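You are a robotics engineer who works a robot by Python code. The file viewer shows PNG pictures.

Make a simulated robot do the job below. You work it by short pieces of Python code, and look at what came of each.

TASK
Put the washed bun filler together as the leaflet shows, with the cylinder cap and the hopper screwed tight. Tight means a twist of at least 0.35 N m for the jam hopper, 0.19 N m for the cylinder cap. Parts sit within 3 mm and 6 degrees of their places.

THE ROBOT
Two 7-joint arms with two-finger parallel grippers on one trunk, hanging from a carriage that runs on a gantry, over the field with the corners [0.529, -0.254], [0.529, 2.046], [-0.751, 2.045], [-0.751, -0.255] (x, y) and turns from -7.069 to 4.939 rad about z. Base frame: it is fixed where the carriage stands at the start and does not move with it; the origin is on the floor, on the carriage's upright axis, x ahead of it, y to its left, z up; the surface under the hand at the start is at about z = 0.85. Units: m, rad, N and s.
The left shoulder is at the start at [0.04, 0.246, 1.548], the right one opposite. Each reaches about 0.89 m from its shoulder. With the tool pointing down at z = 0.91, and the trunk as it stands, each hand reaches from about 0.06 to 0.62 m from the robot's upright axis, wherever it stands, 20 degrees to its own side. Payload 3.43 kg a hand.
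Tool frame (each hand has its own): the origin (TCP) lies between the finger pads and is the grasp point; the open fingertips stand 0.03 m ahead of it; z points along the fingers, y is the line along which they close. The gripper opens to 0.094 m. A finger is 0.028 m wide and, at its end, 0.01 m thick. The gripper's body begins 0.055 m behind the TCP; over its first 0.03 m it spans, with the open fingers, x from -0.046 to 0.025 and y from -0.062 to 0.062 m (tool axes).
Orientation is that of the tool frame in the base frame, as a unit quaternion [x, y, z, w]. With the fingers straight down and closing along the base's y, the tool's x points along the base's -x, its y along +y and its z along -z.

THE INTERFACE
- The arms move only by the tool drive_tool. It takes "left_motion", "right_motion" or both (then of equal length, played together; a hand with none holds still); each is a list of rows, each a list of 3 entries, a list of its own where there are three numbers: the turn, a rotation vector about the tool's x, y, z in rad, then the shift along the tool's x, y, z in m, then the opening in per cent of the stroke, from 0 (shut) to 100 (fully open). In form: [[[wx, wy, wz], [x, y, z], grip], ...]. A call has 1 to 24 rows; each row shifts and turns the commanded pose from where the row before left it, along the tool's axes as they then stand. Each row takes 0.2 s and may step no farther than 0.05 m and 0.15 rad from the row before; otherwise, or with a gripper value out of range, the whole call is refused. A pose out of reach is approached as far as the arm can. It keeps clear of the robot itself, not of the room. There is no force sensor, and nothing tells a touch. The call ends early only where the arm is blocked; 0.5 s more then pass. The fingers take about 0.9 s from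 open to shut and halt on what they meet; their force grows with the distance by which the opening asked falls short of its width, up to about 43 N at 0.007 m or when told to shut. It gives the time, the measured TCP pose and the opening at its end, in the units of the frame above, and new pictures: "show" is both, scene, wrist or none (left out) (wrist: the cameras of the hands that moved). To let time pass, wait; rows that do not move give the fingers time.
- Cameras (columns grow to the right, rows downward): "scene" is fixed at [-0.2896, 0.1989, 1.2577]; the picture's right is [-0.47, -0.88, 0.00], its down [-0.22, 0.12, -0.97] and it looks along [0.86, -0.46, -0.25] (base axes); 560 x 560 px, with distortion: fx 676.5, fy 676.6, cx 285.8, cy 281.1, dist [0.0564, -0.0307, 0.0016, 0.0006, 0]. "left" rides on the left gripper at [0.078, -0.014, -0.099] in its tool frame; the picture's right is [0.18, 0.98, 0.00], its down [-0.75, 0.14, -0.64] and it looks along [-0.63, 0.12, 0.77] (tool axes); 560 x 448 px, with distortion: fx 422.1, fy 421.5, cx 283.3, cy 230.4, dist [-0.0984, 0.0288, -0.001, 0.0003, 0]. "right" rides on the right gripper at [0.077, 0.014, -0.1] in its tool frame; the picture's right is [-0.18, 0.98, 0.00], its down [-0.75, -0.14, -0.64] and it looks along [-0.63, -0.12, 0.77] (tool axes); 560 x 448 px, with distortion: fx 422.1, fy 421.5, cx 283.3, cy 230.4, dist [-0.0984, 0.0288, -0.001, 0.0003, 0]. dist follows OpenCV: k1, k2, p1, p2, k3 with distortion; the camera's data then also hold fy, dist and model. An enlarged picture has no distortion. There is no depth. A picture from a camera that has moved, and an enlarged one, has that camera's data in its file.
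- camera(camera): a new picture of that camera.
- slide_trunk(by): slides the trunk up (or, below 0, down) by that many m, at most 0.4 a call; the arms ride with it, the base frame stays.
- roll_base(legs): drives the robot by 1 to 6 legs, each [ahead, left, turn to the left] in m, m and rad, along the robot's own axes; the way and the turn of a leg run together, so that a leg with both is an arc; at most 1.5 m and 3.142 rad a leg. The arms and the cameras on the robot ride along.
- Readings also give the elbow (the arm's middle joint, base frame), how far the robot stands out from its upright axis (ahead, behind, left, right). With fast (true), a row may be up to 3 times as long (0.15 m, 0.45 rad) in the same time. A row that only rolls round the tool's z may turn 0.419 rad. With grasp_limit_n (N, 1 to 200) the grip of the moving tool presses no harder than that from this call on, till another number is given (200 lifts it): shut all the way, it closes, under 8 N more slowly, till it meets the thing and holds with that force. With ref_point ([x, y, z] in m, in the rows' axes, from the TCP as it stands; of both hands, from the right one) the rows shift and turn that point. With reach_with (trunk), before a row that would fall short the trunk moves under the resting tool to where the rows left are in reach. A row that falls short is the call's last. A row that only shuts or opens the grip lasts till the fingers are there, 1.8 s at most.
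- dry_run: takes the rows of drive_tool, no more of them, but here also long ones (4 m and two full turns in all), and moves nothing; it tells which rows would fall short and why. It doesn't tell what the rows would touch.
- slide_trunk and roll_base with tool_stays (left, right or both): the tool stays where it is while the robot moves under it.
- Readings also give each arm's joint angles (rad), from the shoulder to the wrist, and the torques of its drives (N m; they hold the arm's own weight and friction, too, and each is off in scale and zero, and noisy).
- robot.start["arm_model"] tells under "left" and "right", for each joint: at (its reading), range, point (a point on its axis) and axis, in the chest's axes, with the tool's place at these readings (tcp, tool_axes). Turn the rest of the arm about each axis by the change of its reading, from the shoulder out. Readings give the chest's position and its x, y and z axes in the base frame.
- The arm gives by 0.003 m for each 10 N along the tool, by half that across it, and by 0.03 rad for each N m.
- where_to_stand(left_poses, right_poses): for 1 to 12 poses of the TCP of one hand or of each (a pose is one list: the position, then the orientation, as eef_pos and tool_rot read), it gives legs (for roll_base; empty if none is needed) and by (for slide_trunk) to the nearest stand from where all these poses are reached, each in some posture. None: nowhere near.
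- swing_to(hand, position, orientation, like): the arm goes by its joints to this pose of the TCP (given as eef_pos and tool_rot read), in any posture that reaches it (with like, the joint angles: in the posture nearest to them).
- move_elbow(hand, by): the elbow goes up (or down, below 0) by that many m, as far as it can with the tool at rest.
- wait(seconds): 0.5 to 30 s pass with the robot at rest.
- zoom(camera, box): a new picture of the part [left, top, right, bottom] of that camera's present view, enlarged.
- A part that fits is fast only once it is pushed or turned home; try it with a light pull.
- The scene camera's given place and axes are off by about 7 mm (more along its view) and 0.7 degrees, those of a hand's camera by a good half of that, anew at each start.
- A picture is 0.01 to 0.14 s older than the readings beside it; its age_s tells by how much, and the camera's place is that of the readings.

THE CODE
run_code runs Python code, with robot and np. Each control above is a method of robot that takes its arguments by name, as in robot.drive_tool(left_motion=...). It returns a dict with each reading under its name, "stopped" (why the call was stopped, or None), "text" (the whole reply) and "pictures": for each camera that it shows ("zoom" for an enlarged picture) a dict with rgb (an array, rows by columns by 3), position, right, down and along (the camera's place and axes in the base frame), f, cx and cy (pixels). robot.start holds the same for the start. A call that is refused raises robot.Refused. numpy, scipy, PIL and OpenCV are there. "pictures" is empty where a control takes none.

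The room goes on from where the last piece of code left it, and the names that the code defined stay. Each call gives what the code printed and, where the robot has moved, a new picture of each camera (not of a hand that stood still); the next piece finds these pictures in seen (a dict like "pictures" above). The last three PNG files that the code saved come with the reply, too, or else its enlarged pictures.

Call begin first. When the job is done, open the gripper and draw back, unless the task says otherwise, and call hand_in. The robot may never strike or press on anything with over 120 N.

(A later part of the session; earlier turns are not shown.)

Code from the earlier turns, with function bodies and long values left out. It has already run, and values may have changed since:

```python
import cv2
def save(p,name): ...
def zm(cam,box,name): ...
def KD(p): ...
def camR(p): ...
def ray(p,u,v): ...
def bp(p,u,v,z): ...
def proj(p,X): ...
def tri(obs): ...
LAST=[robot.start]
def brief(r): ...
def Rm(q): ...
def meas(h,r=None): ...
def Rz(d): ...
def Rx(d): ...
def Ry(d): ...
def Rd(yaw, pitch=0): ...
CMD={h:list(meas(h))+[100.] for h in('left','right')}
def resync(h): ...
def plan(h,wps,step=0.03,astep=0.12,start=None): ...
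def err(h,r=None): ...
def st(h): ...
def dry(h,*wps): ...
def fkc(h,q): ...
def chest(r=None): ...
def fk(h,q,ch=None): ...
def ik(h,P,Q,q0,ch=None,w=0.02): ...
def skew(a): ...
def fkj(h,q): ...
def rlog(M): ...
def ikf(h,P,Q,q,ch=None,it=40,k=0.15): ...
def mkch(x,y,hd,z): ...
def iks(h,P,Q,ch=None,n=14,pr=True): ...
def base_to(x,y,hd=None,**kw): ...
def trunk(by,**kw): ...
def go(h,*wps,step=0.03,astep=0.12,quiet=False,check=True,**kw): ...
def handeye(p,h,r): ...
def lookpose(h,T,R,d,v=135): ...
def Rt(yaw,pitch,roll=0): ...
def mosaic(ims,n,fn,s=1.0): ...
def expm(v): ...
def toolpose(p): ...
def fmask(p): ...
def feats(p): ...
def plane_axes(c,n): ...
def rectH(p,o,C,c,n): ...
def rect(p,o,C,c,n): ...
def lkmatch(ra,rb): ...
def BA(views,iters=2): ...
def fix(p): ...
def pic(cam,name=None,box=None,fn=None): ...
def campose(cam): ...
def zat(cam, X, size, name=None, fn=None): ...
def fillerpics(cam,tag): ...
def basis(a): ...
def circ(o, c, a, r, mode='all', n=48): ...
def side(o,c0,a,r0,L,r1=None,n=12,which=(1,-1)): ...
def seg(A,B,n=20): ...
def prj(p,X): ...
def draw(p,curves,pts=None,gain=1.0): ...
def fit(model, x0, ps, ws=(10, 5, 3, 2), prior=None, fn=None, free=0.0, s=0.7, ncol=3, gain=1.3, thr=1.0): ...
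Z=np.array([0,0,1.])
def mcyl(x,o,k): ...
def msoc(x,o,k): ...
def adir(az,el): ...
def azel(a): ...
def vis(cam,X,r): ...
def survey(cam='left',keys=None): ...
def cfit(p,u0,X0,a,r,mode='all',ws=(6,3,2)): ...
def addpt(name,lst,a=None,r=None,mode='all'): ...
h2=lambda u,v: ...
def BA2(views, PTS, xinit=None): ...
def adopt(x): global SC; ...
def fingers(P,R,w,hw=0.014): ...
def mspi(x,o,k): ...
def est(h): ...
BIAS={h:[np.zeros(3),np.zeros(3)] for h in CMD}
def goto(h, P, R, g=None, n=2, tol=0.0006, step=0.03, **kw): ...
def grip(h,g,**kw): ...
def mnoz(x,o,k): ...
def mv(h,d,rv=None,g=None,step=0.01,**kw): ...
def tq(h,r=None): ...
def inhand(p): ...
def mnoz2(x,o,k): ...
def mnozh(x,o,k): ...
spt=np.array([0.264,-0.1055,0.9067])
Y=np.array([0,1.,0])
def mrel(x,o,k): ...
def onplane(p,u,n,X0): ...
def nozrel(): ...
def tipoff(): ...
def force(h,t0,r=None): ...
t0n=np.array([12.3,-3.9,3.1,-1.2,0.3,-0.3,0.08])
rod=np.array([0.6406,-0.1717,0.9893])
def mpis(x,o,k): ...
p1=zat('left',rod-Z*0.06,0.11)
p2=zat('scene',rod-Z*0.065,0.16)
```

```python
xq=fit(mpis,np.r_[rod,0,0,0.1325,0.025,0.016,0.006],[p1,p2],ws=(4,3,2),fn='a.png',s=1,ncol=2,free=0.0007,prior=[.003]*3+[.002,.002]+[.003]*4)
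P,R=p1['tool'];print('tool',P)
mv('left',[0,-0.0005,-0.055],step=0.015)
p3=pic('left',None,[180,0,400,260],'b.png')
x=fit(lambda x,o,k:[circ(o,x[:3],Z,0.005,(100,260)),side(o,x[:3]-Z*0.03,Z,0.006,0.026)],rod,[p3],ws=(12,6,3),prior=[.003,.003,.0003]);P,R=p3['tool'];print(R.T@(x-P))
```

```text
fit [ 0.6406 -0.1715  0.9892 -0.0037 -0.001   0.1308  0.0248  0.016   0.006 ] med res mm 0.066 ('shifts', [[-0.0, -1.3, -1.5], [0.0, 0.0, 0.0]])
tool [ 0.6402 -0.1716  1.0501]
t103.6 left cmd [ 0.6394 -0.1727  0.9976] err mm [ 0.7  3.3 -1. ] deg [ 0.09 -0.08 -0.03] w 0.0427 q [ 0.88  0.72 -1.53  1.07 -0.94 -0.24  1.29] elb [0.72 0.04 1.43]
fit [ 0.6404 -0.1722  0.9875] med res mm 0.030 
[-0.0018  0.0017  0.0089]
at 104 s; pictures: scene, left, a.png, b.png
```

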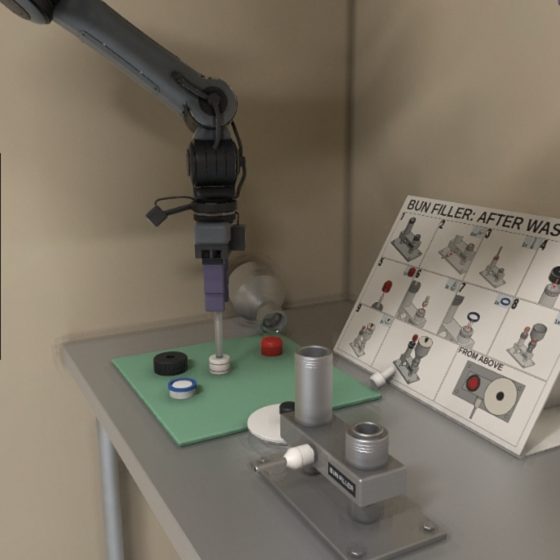

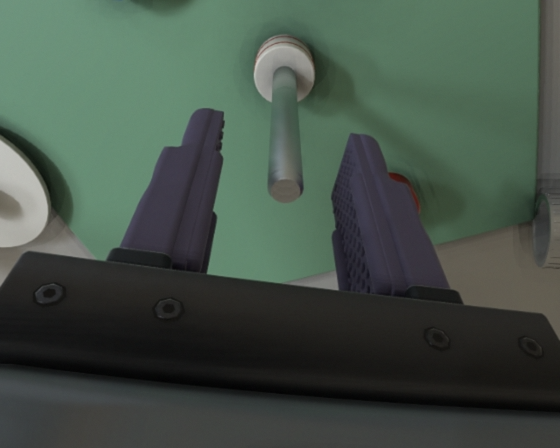

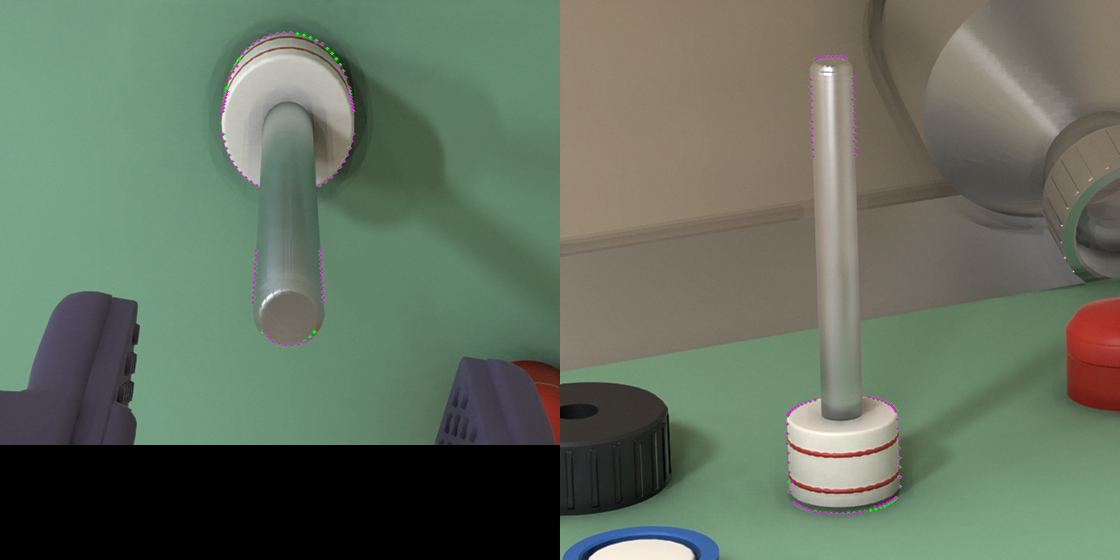

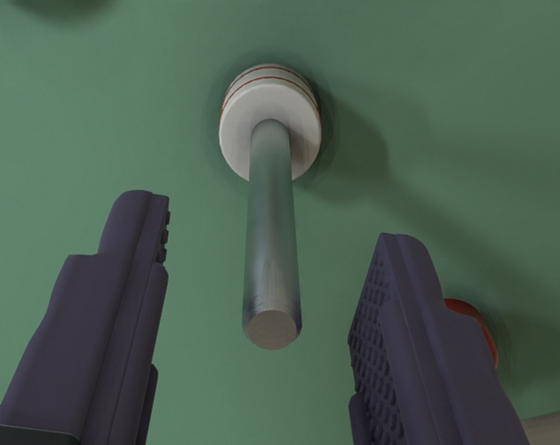

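```python
def rodrel():
    p3=pic('left',None,[220,120,360,260])
    import io,contextlib
    with contextlib.redirect_stdout(io.StringIO()):
        x=fit(lambda x,o,k:[circ(o,x[:3],Z,0.005,(100,260)),side(o,x[:3]-Z*0.02,Z,0.006,0.016)],rod,[p3],ws=(25,12,6,3),prior=[.003,.003,.0003])
    P,R=p3['tool'];print(x,R.T@(x-P));return x-P
mv('left',Rd(60)@np.array([-0.0018,0.0017,0.005]),g=30,step=0.003)
d=rodrel()
if abs((Rd(60).T@d)[1])>0.0007: mv('left',[d[0],d[1],0]);d=rodrel()
grip('left',18)
grip('left',0,grasp_limit_n=10)
grip('left',0,grasp_limit_n=200)
mv('left',[0,0,0.02],step=0.005)
P,R=est('left');t=P+R@np.array([0,0,0.003])
p1=pic('left',None,[220,20,350,130],'a.png');p2=zat('scene',t-Z*0.075,0.15,fn='b.png')
```

```text
t104.4 left cmd [ 0.64   -0.1751  0.9926] err mm [-0.7  0.9 -1.1] deg [ 0.09 -0.08 -0.03] w 0.0286 q [ 0.87  0.7  -1.53  1.03 -0.93 -0.23  1.28] elb [0.72 0.04 1.43]
[ 0.6405 -0.1737  0.9869] [0.0004 0.0006 0.0044]
grip 0.0167 None
grip 0.0114 None
grip 0.0109 None
t107.8 left cmd [ 0.64   -0.1751  1.0126] err mm [-0.1  1.9 -2. ] deg [ 0.09 -0.08 -0.03] w 0.0109 q [ 0.89  0.74 -1.51  1.12 -0.98 -0.25  1.31] elb [0.73 0.04 1.44]
at 108 s; pictures: scene, left, a.png, b.png
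```

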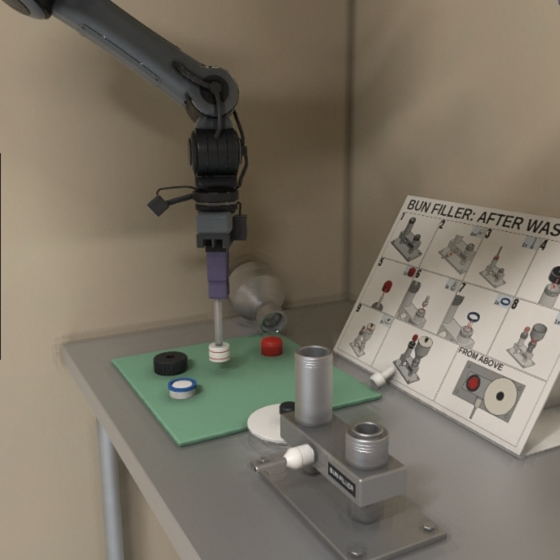

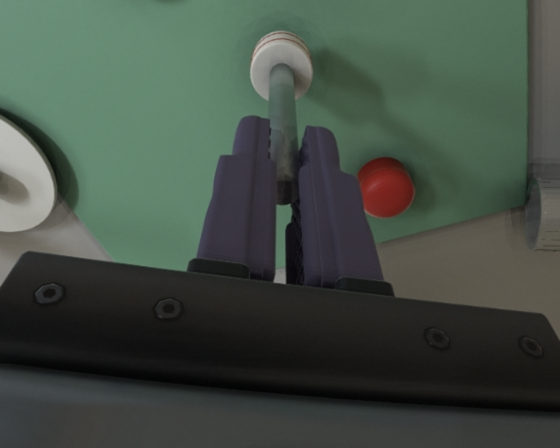

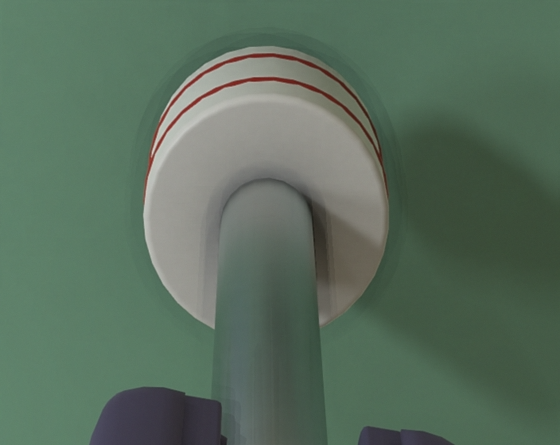

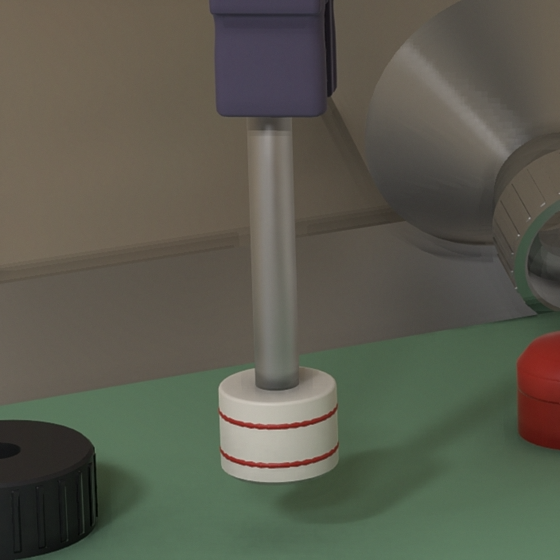

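```python
cyl=np.array([0.3088,-0.1496,1.0011]);soc=np.array([0.2048,-0.1497,0.9548])
go('left',([0.63,-0.17,1.16],Rd(60)),([cyl[0],cyl[1],1.17],Rd(60)))
goto('left',cyl+Z*0.146,Rd(60),tol=0.0012,n=1,step=0.01)
p1=pic('left',None,[220,10,350,120],'a.png');p2=zat('scene',cyl+Z*0.012,0.08,fn='b.png')
```

```text
t111.4 left cmd [ 0.3088 -0.1496  1.17  ] err mm [ 1.7  0.7 -2.9] deg [ 0.16 -0.04  0.16] w 0.0109 q [ 1.33  0.22 -1.79  1.51 -1.28 -0.22  2.32] elb [ 0.57 -0.07  1.52]
t112.8 left at [ 0.3087 -0.1494  1.1486] off [-0.1  0.2  1.5] [0.08 0.02 0.12] bias [ 0.8  1.1 -2.1] w 0.0109 q [ 1.32  0.2  -1.83  1.48 -1.24 -0.22  2.3 ] elb [ 0.56 -0.07  1.51]
at 113 s; pictures: scene, left, a.png, b.png
```

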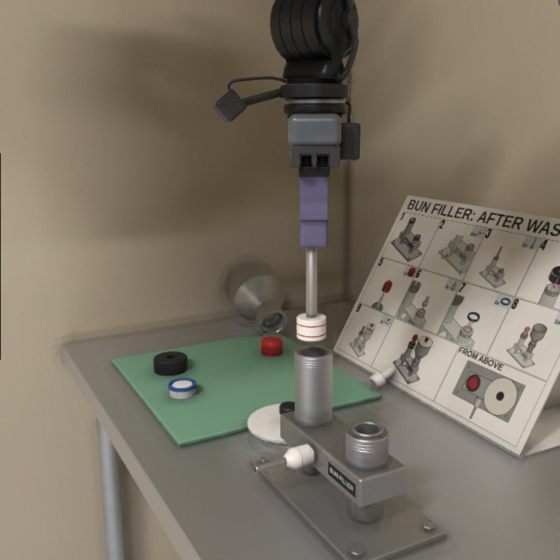

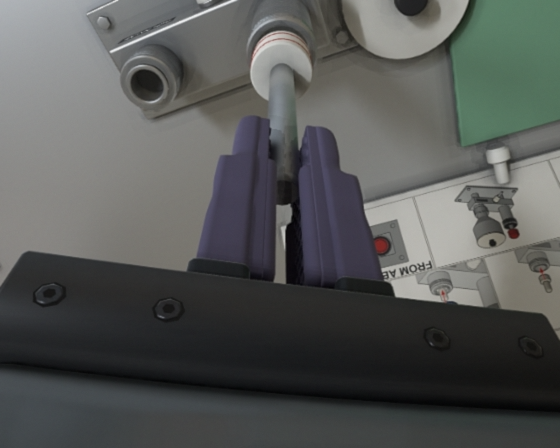

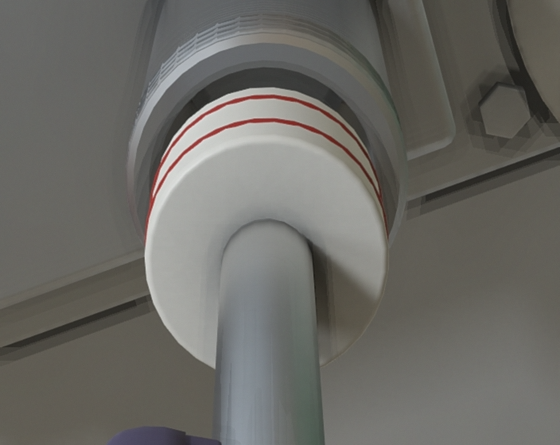

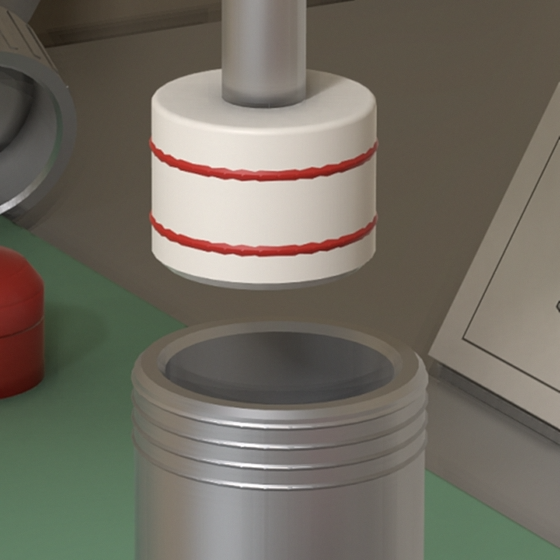

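```python
import io,contextlib
def qfit(*a,**k):
    with contextlib.redirect_stdout(io.StringIO()): return fit(*a,**k)
def mpc(x,o,k):
    b=x[:3];a=np.array([x[3],x[4],1.]);a/=np.linalg.norm(a);R=x[5];Hh=0.025
    if k==0: return [circ(o,b+a*(Hh-0.0008),a,R,(80,150),n=30),circ(o,b+a*(Hh-0.0008),a,R,(210,280),n=30),side(o,b+a*0.04,a,0.006,0.03),circ(o,cyl-Z*0.001,Z,0.0162,(-35,35),n=20),side(o,cyl-Z*0.06,Z,0.0205,0.035)]
    return [side(o,b+a*0.011,a,R,0.006,n=8),circ(o,b+a*0.0003,a,R-0.0013,(-60,60)),circ(o,b+a*(Hh-0.0003),a,R-0.0004,(110,150),n=14),circ(o,b+a*(Hh-0.0003),a,R-0.0004,(210,250),n=14),side(o,b+a*0.035,a,0.006,0.06),side(o,cyl-Z*0.035,Z,0.0205,0.018),circ(o,cyl,Z,0.0198,(130,230))]
def pisrel(b0,tilt=(0,0)):
    p1=pic('left',None,[220,0,350,120]);p2=zat('scene',cyl+Z*0.033,0.14)
    x=fit(mpc,np.r_[b0,tilt,0.0157],[p1,p2],ws=(8,5,3,2),fn='a.png',s=1,ncol=2,free=0.0007,prior=[.003]*3+[.03,.03,.0005])
    print('rel',(x[:3]-cyl)*1000,'tilt deg',np.degrees(x[3:5]));return x
x=pisrel(cyl+[0.001,0.002,0.013],(-0.007,-0.013))
```

```text
fit [ 0.3093 -0.1469  1.0188  0.0041 -0.0051  0.0159] med res mm 0.071 ('shifts', [[-0.2, -1.3, -5.3], [-0.1, -0.3, -2.4]])
rel [ 0.5236  2.6718 17.6555] tilt deg [ 0.2344 -0.2897]
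at 113 s; pictures: a.png
```

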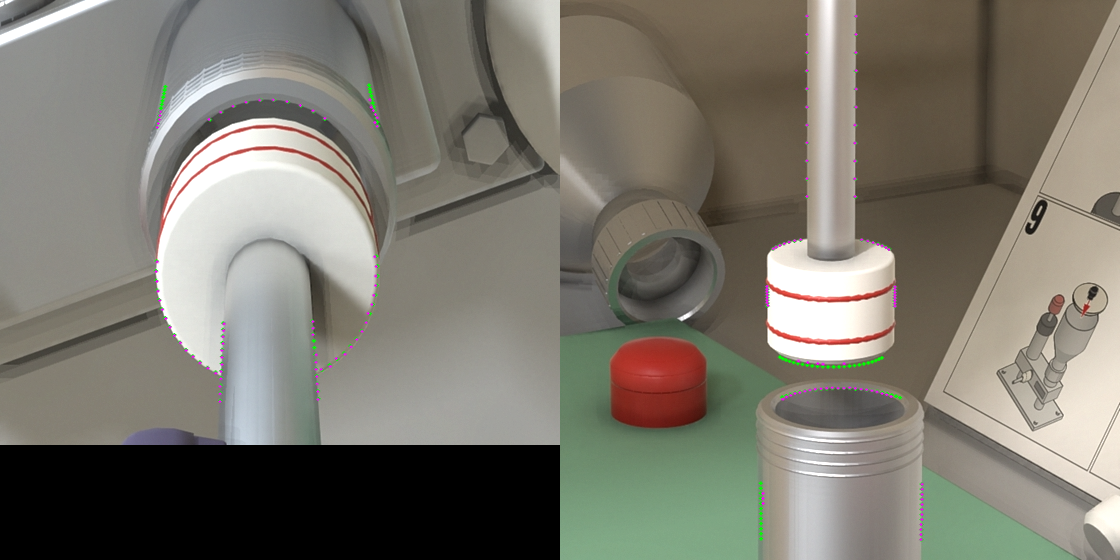

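```python
def mpc(x,o,k):
    b=x[:3];a=np.array([x[3],x[4],1.]);a/=np.linalg.norm(a);R=x[5];Hh=0.025
    if k==0: return [circ(o,b+a*(Hh-0.0008),a,R,(80,150),n=30),circ(o,b+a*(Hh-0.0008),a,R,(210,280),n=30),side(o,b+a*0.04,a,0.006,0.03),circ(o,cyl-Z*0.0015,Z,0.0206,(75,105),n=16),circ(o,cyl-Z*0.0015,Z,0.0206,(255,285),n=16)]
    return [side(o,b+a*0.011,a,R,0.006,n=8),circ(o,b+a*(Hh-0.0003),a,R-0.0004,(110,150),n=14),circ(o,b+a*(Hh-0.0003),a,R-0.0004,(210,250),n=14),side(o,b+a*0.035,a,0.006,0.06),side(o,cyl-Z*0.035,Z,0.0205,0.018)]
mv('left',[-0.0005,-0.0025,-0.010],step=0.003)
x=pisrel(cyl+[0,0,0.005],(0.004,-0.005))
zat('scene',cyl+Z*0.005,0.06,fn='b.png');print(tq('left'))
```

```text
t114.0 left cmd [ 0.3075 -0.1532  1.1392] err mm [ 1.   1.5 -0.9] deg [ 0.15 -0.06  0.06] w 0.0109 q [ 1.3   0.19 -1.84  1.44 -1.22 -0.22  2.27] elb [ 0.56 -0.07  1.51]
fit [ 0.3083 -0.1489  1.0072  0.0038 -0.0055  0.0159] med res mm 0.059 ('shifts', [[-0.0, -1.5, -6.6], [0.0, -0.5, -2.2]])
rel [-0.5463  0.6824  6.1226] tilt deg [ 0.2188 -0.3137]
[14.13 -0.07  7.62  0.14 -0.05  0.03  0.08]
at 114 s; pictures: scene, left, a.png, b.png
```

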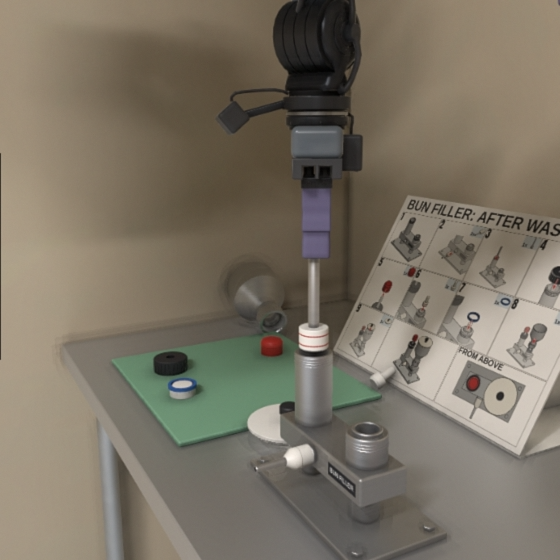

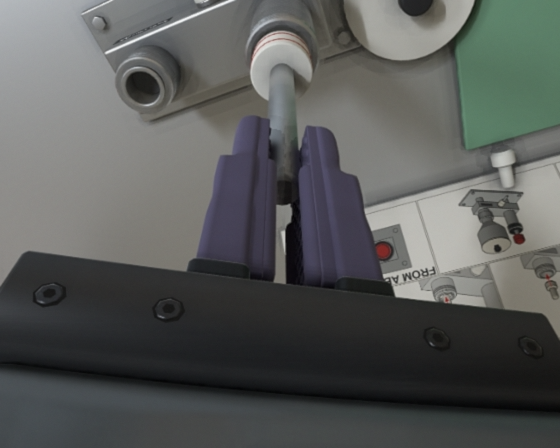

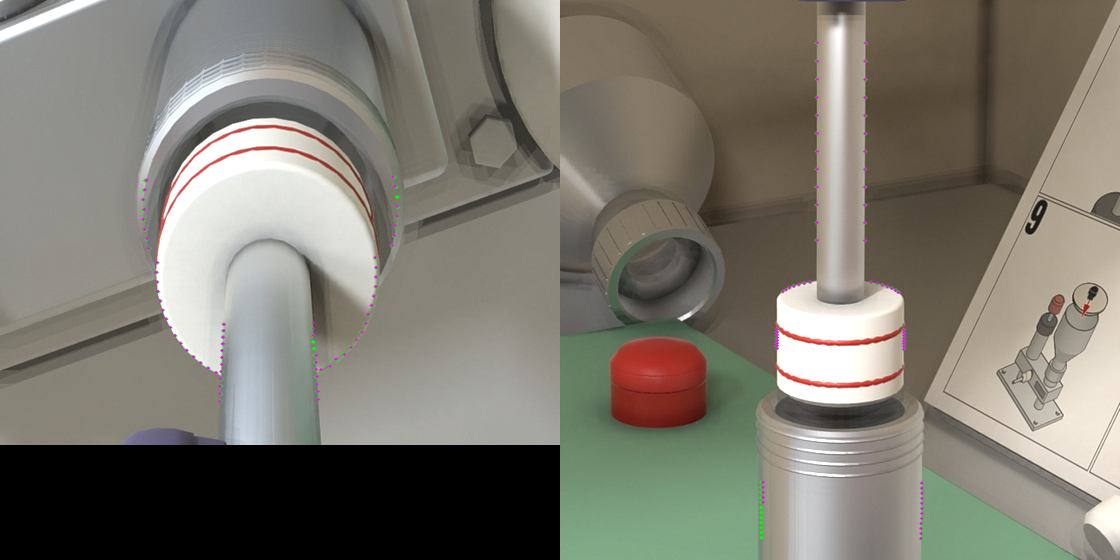

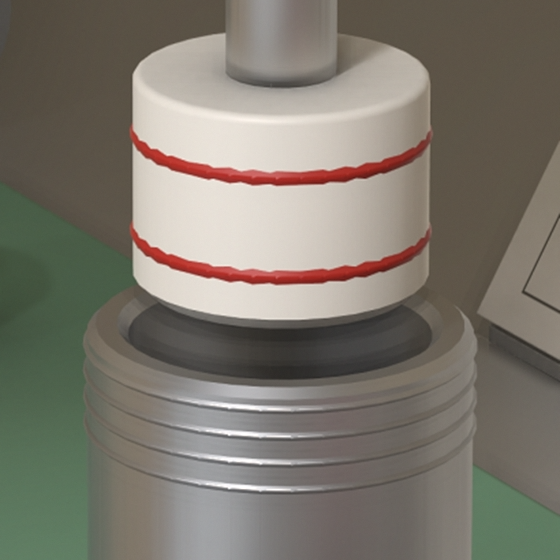

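```python
t0p=tq('left');e0=est('left')[0]-CMD['left'][0]
def down(h,dz,step=0.003,t0=None,e0=None,lat=(0,0)):
    mv(h,[lat[0],lat[1],-dz],step=step,quiet=True);P=est(h)[0];lag=(P-CMD[h][0]-e0)*1000;F=force(h,t0)
    print('z %.4f'%P[2],'xy',P[:2],'lag',np.round(lag,1),'F',np.round(F,1),'w',LAST[0][h+'_gripper_width']);return lag,F
for dz in(0.004,0.004,0.004,0.008,0.01,0.015,0.015):
    lag,F=down('left',dz,0.003,t0p,e0)
    if lag[2]>3.5: break
zat('scene',cyl+Z*0.03,0.14,fn='a.png');
```

```text
z 1.1343 xy [ 0.308  -0.1519] lag [ 0.  -1.   0.9] F [-0.8  0.2 -1.1] w 0.0109
z 1.1301 xy [ 0.3068 -0.1524] lag [-1.1 -1.6  0.6] F [-0.9  0.5 -1.2] w 0.0109
z 1.1269 xy [ 0.308  -0.1506] lag [0.1 0.2 1.5] F [-0.2 -0.4  0.5] w 0.0109
z 1.1189 xy [ 0.3066 -0.152 ] lag [-1.4 -1.2  1.4] F [-0.7 -0.6 -1.5] w 0.0109
z 1.1074 xy [ 0.3089 -0.1512] lag [ 0.9 -0.4 -0. ] F [-0.9  0.7 -1.2] w 0.0109
z 1.0925 xy [ 0.307  -0.1506] lag [-0.9  0.2  0.1] F [-0.4 -0.  -0.4] w 0.0109
z 1.0781 xy [ 0.3068 -0.1517] lag [-1.1 -0.9  0.6] F [-1.1  0.1 -2.2] w 0.0109
at 121 s; pictures: scene, left, a.png
```

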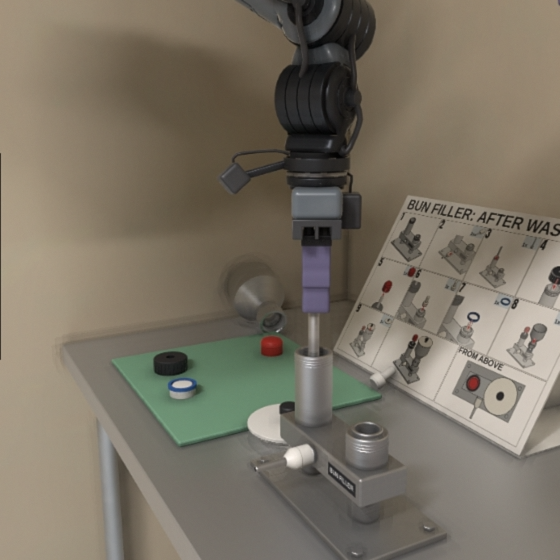

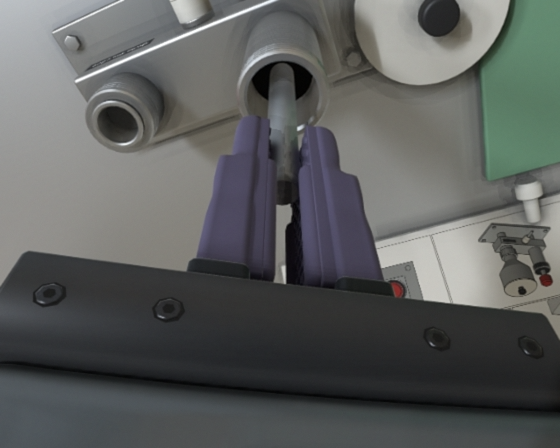

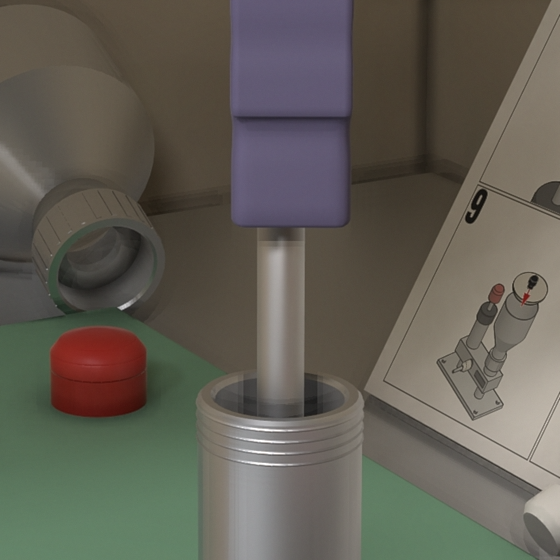

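```python
for dz in[0.008]+[0.004]*8:
    lag,F=down('left',dz,0.002,t0p,e0)
    if lag[2]>3.0 or CMD['left'][0][2]<1.04: break
zat('scene',cyl+Z*0.03,0.14,fn='a.png');print(tq('left'))
```

```text
z 1.0692 xy [ 0.307  -0.1515] lag [-0.9 -0.6 -0.2] F [-0.1  0.1  0.6] w 0.0109
z 1.0666 xy [ 0.3078 -0.1517] lag [-0.2 -0.9  1.2] F [-0.8  0.2 -1.2] w 0.0109
z 1.0620 xy [ 0.3077 -0.1518] lag [-0.3 -1.   0.5] F [-1.3 -0.  -2.6] w 0.0109
z 1.0576 xy [ 0.3075 -0.1509] lag [-0.5 -0.1  0.2] F [-0.3 -0.4 -1.9] w 0.0109
z 1.0551 xy [ 0.3072 -0.1513] lag [-0.8 -0.4  1.7] F [ 0.2  0.1 -0.2] w 0.0109
z 1.0531 xy [ 0.3079 -0.1517] lag [-0.1 -0.9  3.7] F [-0.4 -1.5 -8.3] w 0.0109
[12.08  0.07  5.35 -0.05  0.24 -0.31  0.07]
at 126 s; pictures: scene, left, a.png
```

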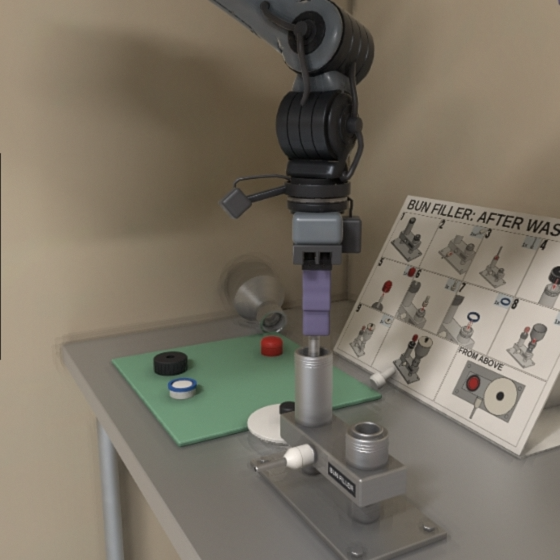

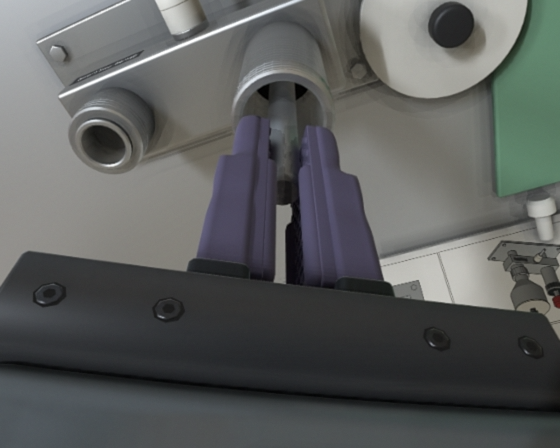

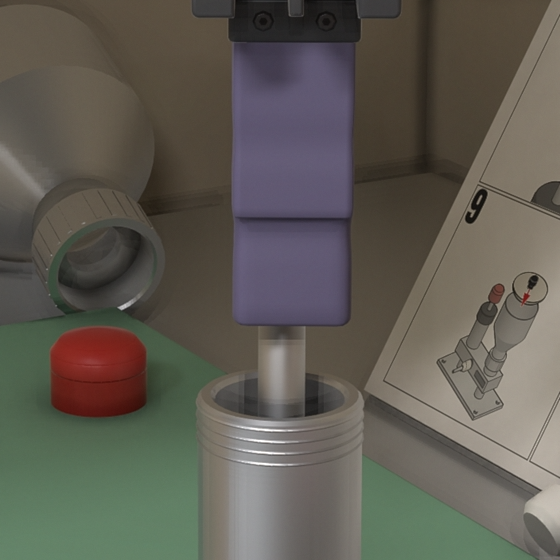

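```python
pa=zat('scene',cyl+Z*0.025,0.04)
lag,F=down('left',0.004,0.002,t0p,e0)
pb=zat('scene',cyl+Z*0.025,0.04)
mosaic([pa['rgb'],pb['rgb']],2,'a.png',0.8)
lag,F=down('left',-0.0065,0.003,t0p,e0)
grip('left',45)
mv('left',[0,0,0.06],step=0.015)
p2=zat('scene',cyl+Z*0.025,0.10,fn='b.png');p1=zat('left',cyl+Z*0.025,0.08,fn='c.png')
```

```text
z 1.0532 xy [ 0.3074 -0.1519] lag [-0.5 -1.1  7.8] F [ -0.6  -4.5 -17.5] w 0.0109
z 1.0530 xy [ 0.3082 -0.1518] lag [ 0.2 -1.   1.1] F [-0.7 -0.1 -3.8] w 0.0109
grip 0.0421 None
t129.7 left cmd [ 0.3075 -0.1532  1.1137] err mm [-0.1  2.2 -1.2] deg [0.04 0.14 0.16] w 0.0421 q [ 1.25  0.18 -1.85  1.38 -1.18 -0.25  2.23] elb [ 0.56 -0.06  1.49]
at 130 s; pictures: scene, left, a.png, b.png, c.png
```

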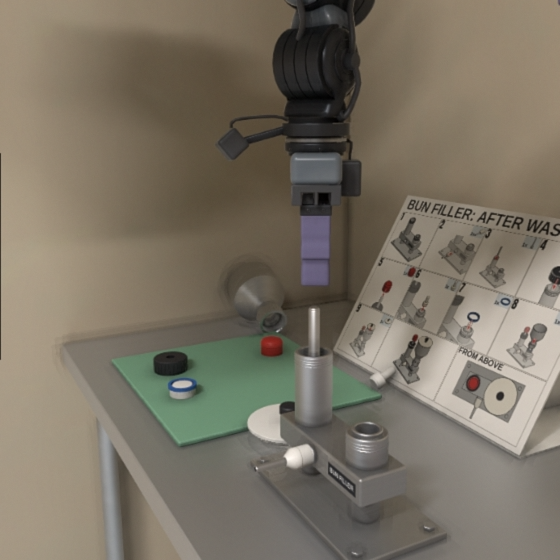

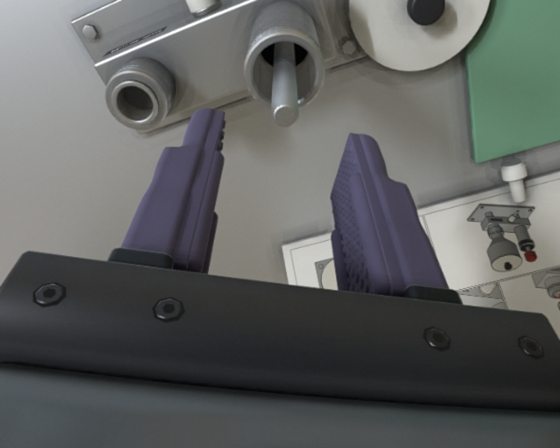

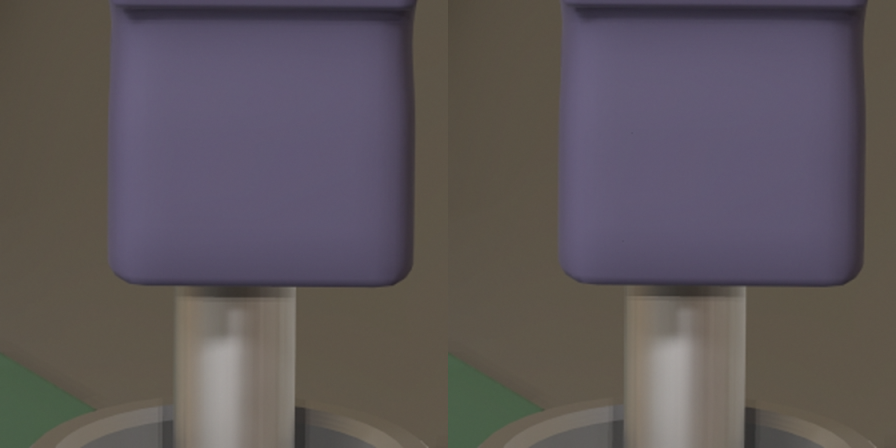

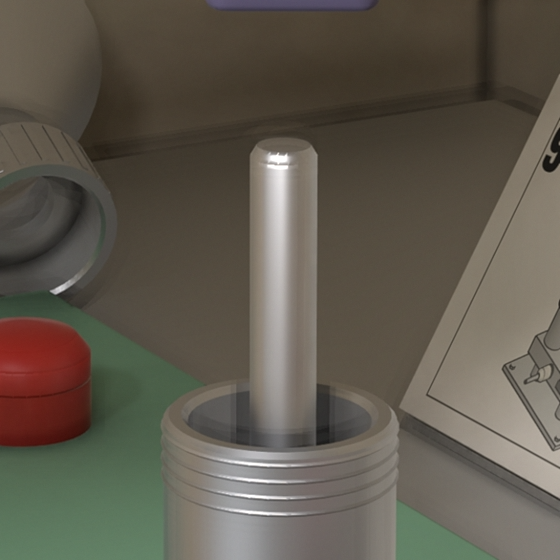

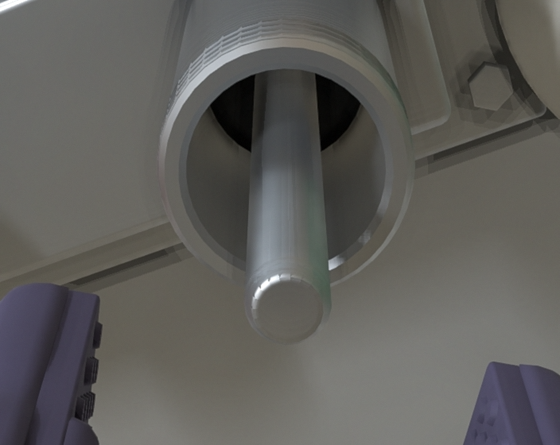

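```python
def mrod(x,o,k):
    t=x[:3];a=np.array([x[3],x[4],1.]);a/=np.linalg.norm(a)
    cv=[side(o,t-a*0.034,a,0.006,0.031),circ(o,t,a,0.0047,(120,240),n=20)]
    if k==0: cv+=[circ(o,cyl-Z*0.001,Z,0.0162,(25,140)),circ(o,cyl-Z*0.001,Z,0.0162,(220,335))]
    else: cv+=[side(o,cyl-Z*0.024,Z,0.0205,0.009)]
    return cv
xr=fit(mrod,np.r_[cyl+[0,-0.0005,0.05],0,0],[p1,p2],ws=(8,5,3,2),fn='b.png',s=1,ncol=2,free=0.0007,prior=[.003]*3+[.02,.02]);print((xr[:3]-cyl)*1000)
cap=np.array([0.685,-0.1056,0.8819])
go('left',([0.40,-0.13,1.12],Rd(60),85),([cap[0],cap[1],1.02],Rd(60)))
goto('left',cap+Z*0.05,Rd(60),tol=0.0015,n=1,step=0.02)
def mcap(x,o,k):
    c=x[:3];R,Hh,rh=x[3:6]
    return [circ(o,c,Z,rh),circ(o,c-Z*0.0004,Z,R-0.0004,(110,250)),circ(o,c-Z*Hh,Z,R,(-70,70))]
p1=zat('left',cap-Z*0.01,0.085);p2=zat('scene',cap-Z*0.01,0.085)
xk=fit(mcap,np.r_[cap,0.0265,0.023,0.0065],[p1,p2],ws=(10,6,3,2),fn='a.png',s=1,ncol=2,free=0.0007,prior=[.003]*6,gain=2);print(p1['tool'][0])
```

```text
fit [ 0.3085 -0.1498  1.0515 -0.0101  0.003 ] med res mm 0.041 ('shifts', [[0.3, 0.4, 2.5], [-0.0, -0.4, -0.3]])
[-0.3398 -0.2004 50.3884]
t133.2 left cmd [ 0.685  -0.1056  1.02  ] err mm [ 1.9  1.1 -3.4] deg [0.1  0.06 0.  ] w 0.0801 q [ 1.16  0.92 -2.07  1.42 -0.72 -0.12  1.53] elb [0.78 0.06 1.5 ]
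t135.5 left at [ 0.6829 -0.1059  0.9328] off [-2.1 -0.3  0.9] [0.01 0.12 0.16] bias [ 1.8  1.5 -2.2] w 0.0801 q [ 0.97  0.72 -2.08  1.07 -0.57 -0.02  1.49] elb [0.73 0.04 1.44]
fit [ 0.6759 -0.1009  0.8852  0.0264  0.023   0.0116] med res mm 0.048 ('shifts', [[-0.0, -0.0, 0.0], [0.0, 0.0, 0.0]])
[ 0.6829 -0.1059  0.9328]
at 135 s; pictures: scene, left, b.png, a.png
```

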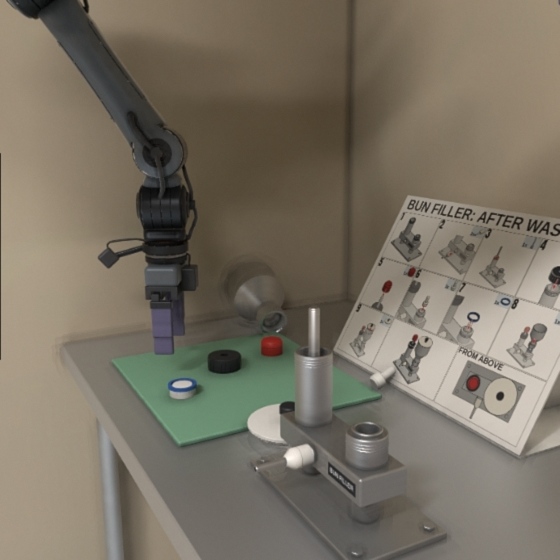

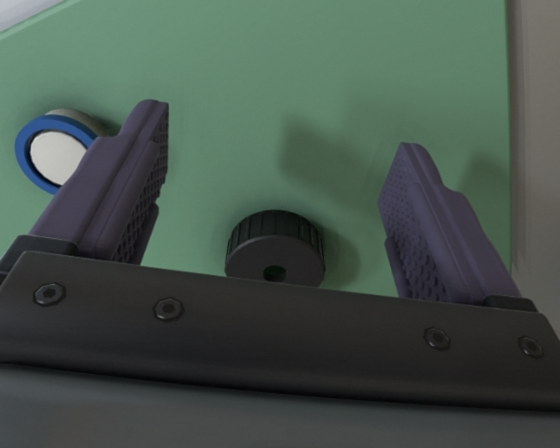

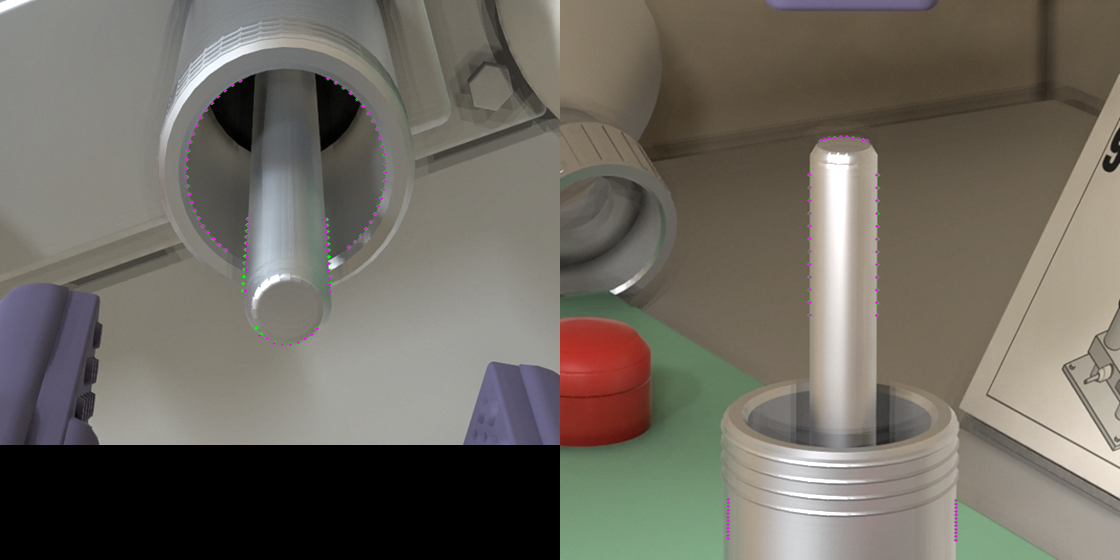

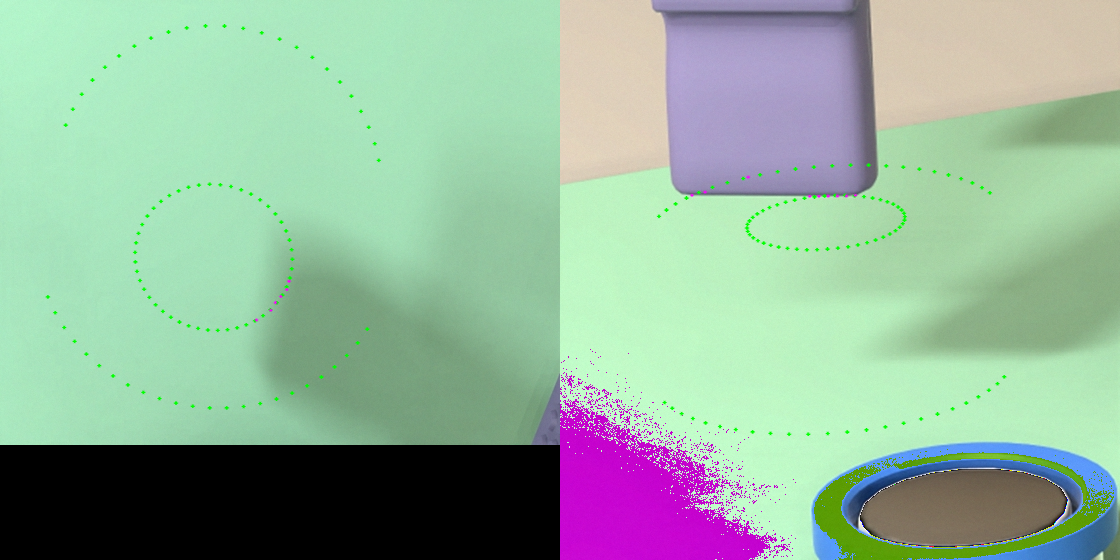

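```python
def draw(p,curves,pts=None,gain=1.0):
    im=np.clip(p['rgb'].astype(float)*gain,0,255).astype(np.uint8).copy()
    for X,T in curves:
        for u in prj(p,X):
            if np.all(np.abs(u)<5000): cv2.circle(im,(int(round(u[0]*8)),int(round(u[1]*8))),10,(0,255,0),-1,cv2.LINE_AA,3)
    if pts is not None:
        for u in pts: cv2.circle(im,(int(round(u[0]*8)),int(round(u[1]*8))),7,(255,0,255),-1,cv2.LINE_AA,3)
    return im
s1=pic('scene');l1=pic('left')
c2,e=tri([(s1,224,355),(l1,275,272)]);print(c2,e)
LAST[0]=robot.wait(seconds=2)
s2=pic('scene')
d=np.abs(cv2.GaussianBlur(s1['rgb'].astype(float)-s2['rgb'],(0,0),1.5)).max(2);print('max change in 2 s',d[250:].max())
pic('scene',None,[100,240,400,540],'b.png')
zat('scene',c2-Z*0.01,0.085,fn='a.png');
```

```text
[ 0.6518 -0.1835  0.881 ] [0.0002 0.0002]
max change in 2 s 5.737888957172588
at 137 s; pictures: scene, b.png, a.png
```

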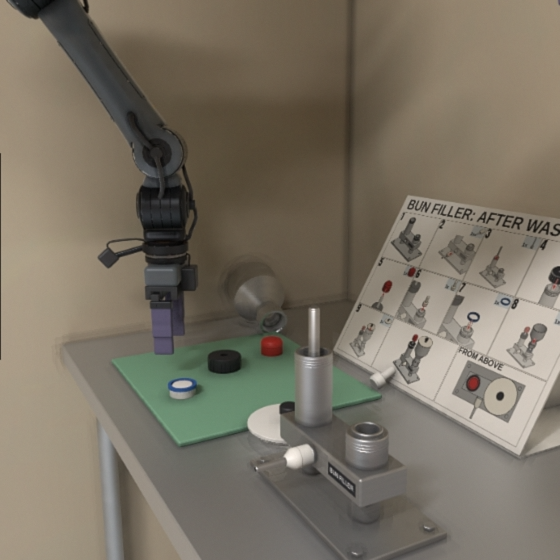

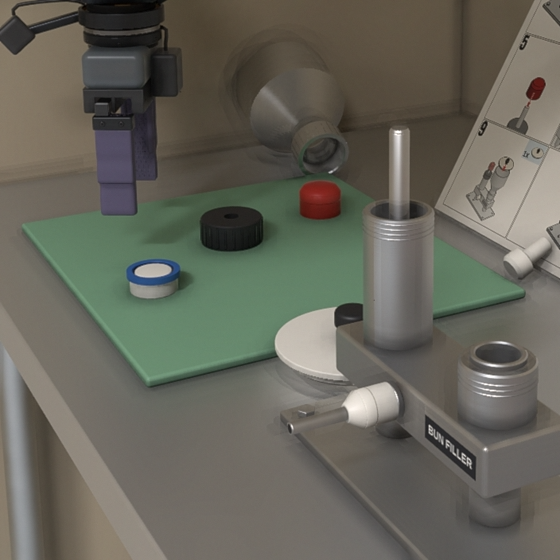

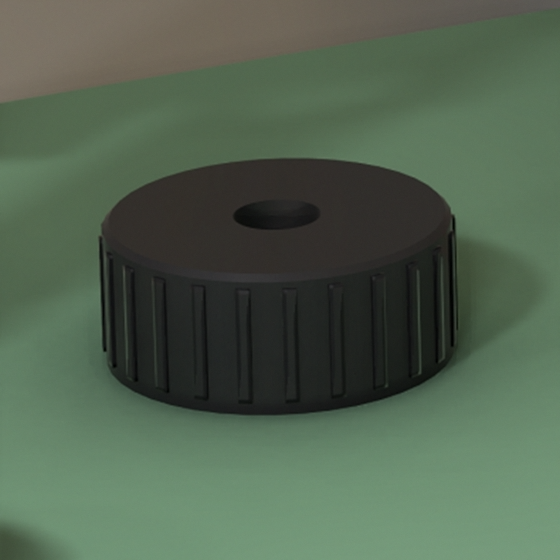

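```python
cap=np.array([0.6518,-0.1835,0.8815])
mv('left',[0,0,0.02],step=0.02,quiet=True)
go('left',(np.r_[cap[:2]-BIAS['left'][0][:2],0.955],Rd(60)))
goto('left',cap+Z*0.05,Rd(60),tol=0.0015,n=1,step=0.02)
p1=zat('left',cap-Z*0.01,0.085);p2=zat('scene',cap-Z*0.01,0.085)
def mcap(x,o,k):
    c=x[:3];R,Hh,rh=x[3:6]
    if k==1: return [circ(o,c,Z,rh),circ(o,c-Z*Hh,Z,R,(-70,70))]
    return [circ(o,c,Z,rh),circ(o,c-Z*0.0004,Z,R-0.0006,(110,250)),circ(o,c-Z*Hh,Z,R,(-70,70))]
xk=fit(mcap,np.r_[cap,0.0265,0.023,0.0065],[p1,p2],ws=(10,6,3,2),fn='a.png',s=1,ncol=2,free=0.0007,prior=[.003]*6,gain=2);print(p1['tool'][0])
```

```text
t139.2 left cmd [ 0.65  -0.185  0.955] err mm [ 1.6  2.  -1.9] deg [ 0.1   0.06 -0.16] w 0.0801 q [ 1.03  0.54 -2.06  0.85 -0.69  0.09  1.49] elb [0.68 0.   1.44]
t140.5 left at [ 0.6523 -0.1831  0.9307] off [ 0.5  0.4 -0.8] [ 0.07  0.02 -0.21] bias [ 0.7  1.9 -1.4] w 0.0801 q [ 0.97  0.47 -2.06  0.69 -0.66  0.15  1.46] elb [0.65 0.   1.41]
fit [ 0.6521 -0.1833  0.8813  0.0263  0.022   0.0066] med res mm 0.040 ('shifts', [[0.0, 0.1, -0.1], [0.0, -0.8, 0.1]])
[ 0.6523 -0.1831  0.9307]
at 141 s; pictures: scene, left, a.png
```

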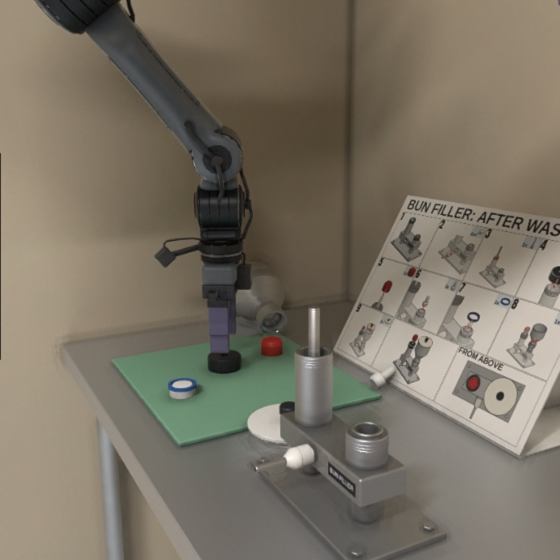

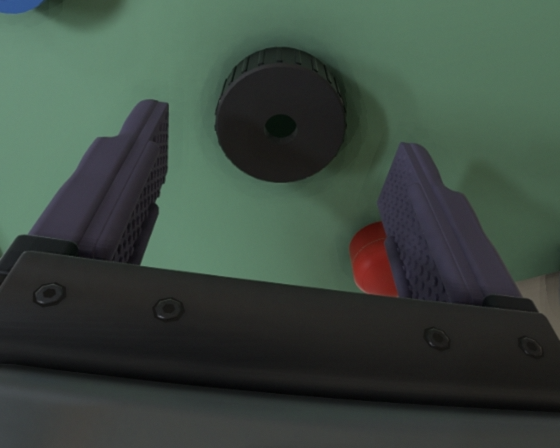

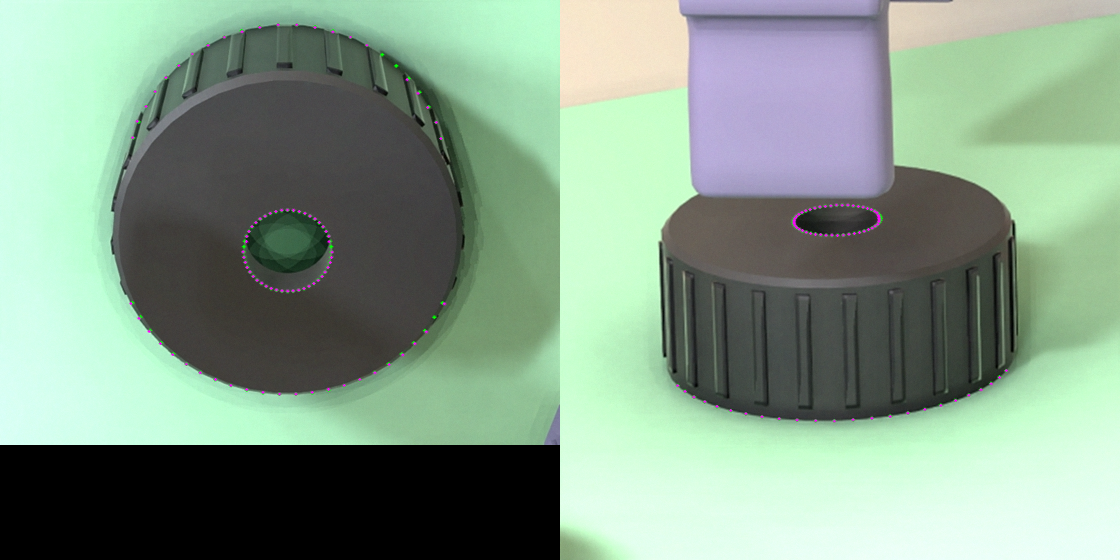

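```python
def caprel(c0,fn='a.png'):
    # cap's top centre in the tool frame, from the wrist picture alone (sizes known)
    p=pic('left',None,[170,60,400,290]);q=inhand(p)
    m=lambda x,o,k:[circ(o,x[:3],-Z,0.0066),circ(o,x[:3]+Z*0.0004,-Z,0.0257,(130,230)),circ(o,x[:3]+Z*0.022,-Z,0.0263,(-50,50))]
    x=qfit(m,c0,[q],ws=(14,8,4,2),prior=[.003,.003,.001],fn=fn,s=1,ncol=1,gain=2);print('cap in tool',x*1000);return x
mv('left',[0,0,-0.038],step=0.008)
P,R=est('left');x=caprel(R.T@(xk[:3]-P))
if np.hypot(x[0],x[1])>0.0007:
    mv('left',Rd(60)@[x[0],x[1],0]);x=caprel([0,0,x[2]])
print(est('left')[0])
zat('scene',cap-Z*0.005,0.085,fn='b.png');
```

```text
t142.0 left cmd [ 0.6511 -0.1854  0.8949] err mm [ 0.3  1.8 -0.5] deg [ 0.36  0.08 -0.35] w 0.0801 q [ 0.82  0.22 -2.28  0.22 -0.53  0.44  1.56] elb [0.58 0.02 1.36]
cap in tool [-0.1949  1.3831 13.8725]
t142.5 left cmd [ 0.6522 -0.1862  0.8949] err mm [-0.3  1.9 -0.5] deg [ 0.36  0.08 -0.35] w 0.0801 q [ 0.82  0.22 -2.32  0.21 -0.51  0.47  1.6 ] elb [0.58 0.03 1.36]
cap in tool [-0.419  -0.2676 13.616 ]
[ 0.6519 -0.1844  0.8939]
at 142 s; pictures: scene, left, a.png, b.png
```

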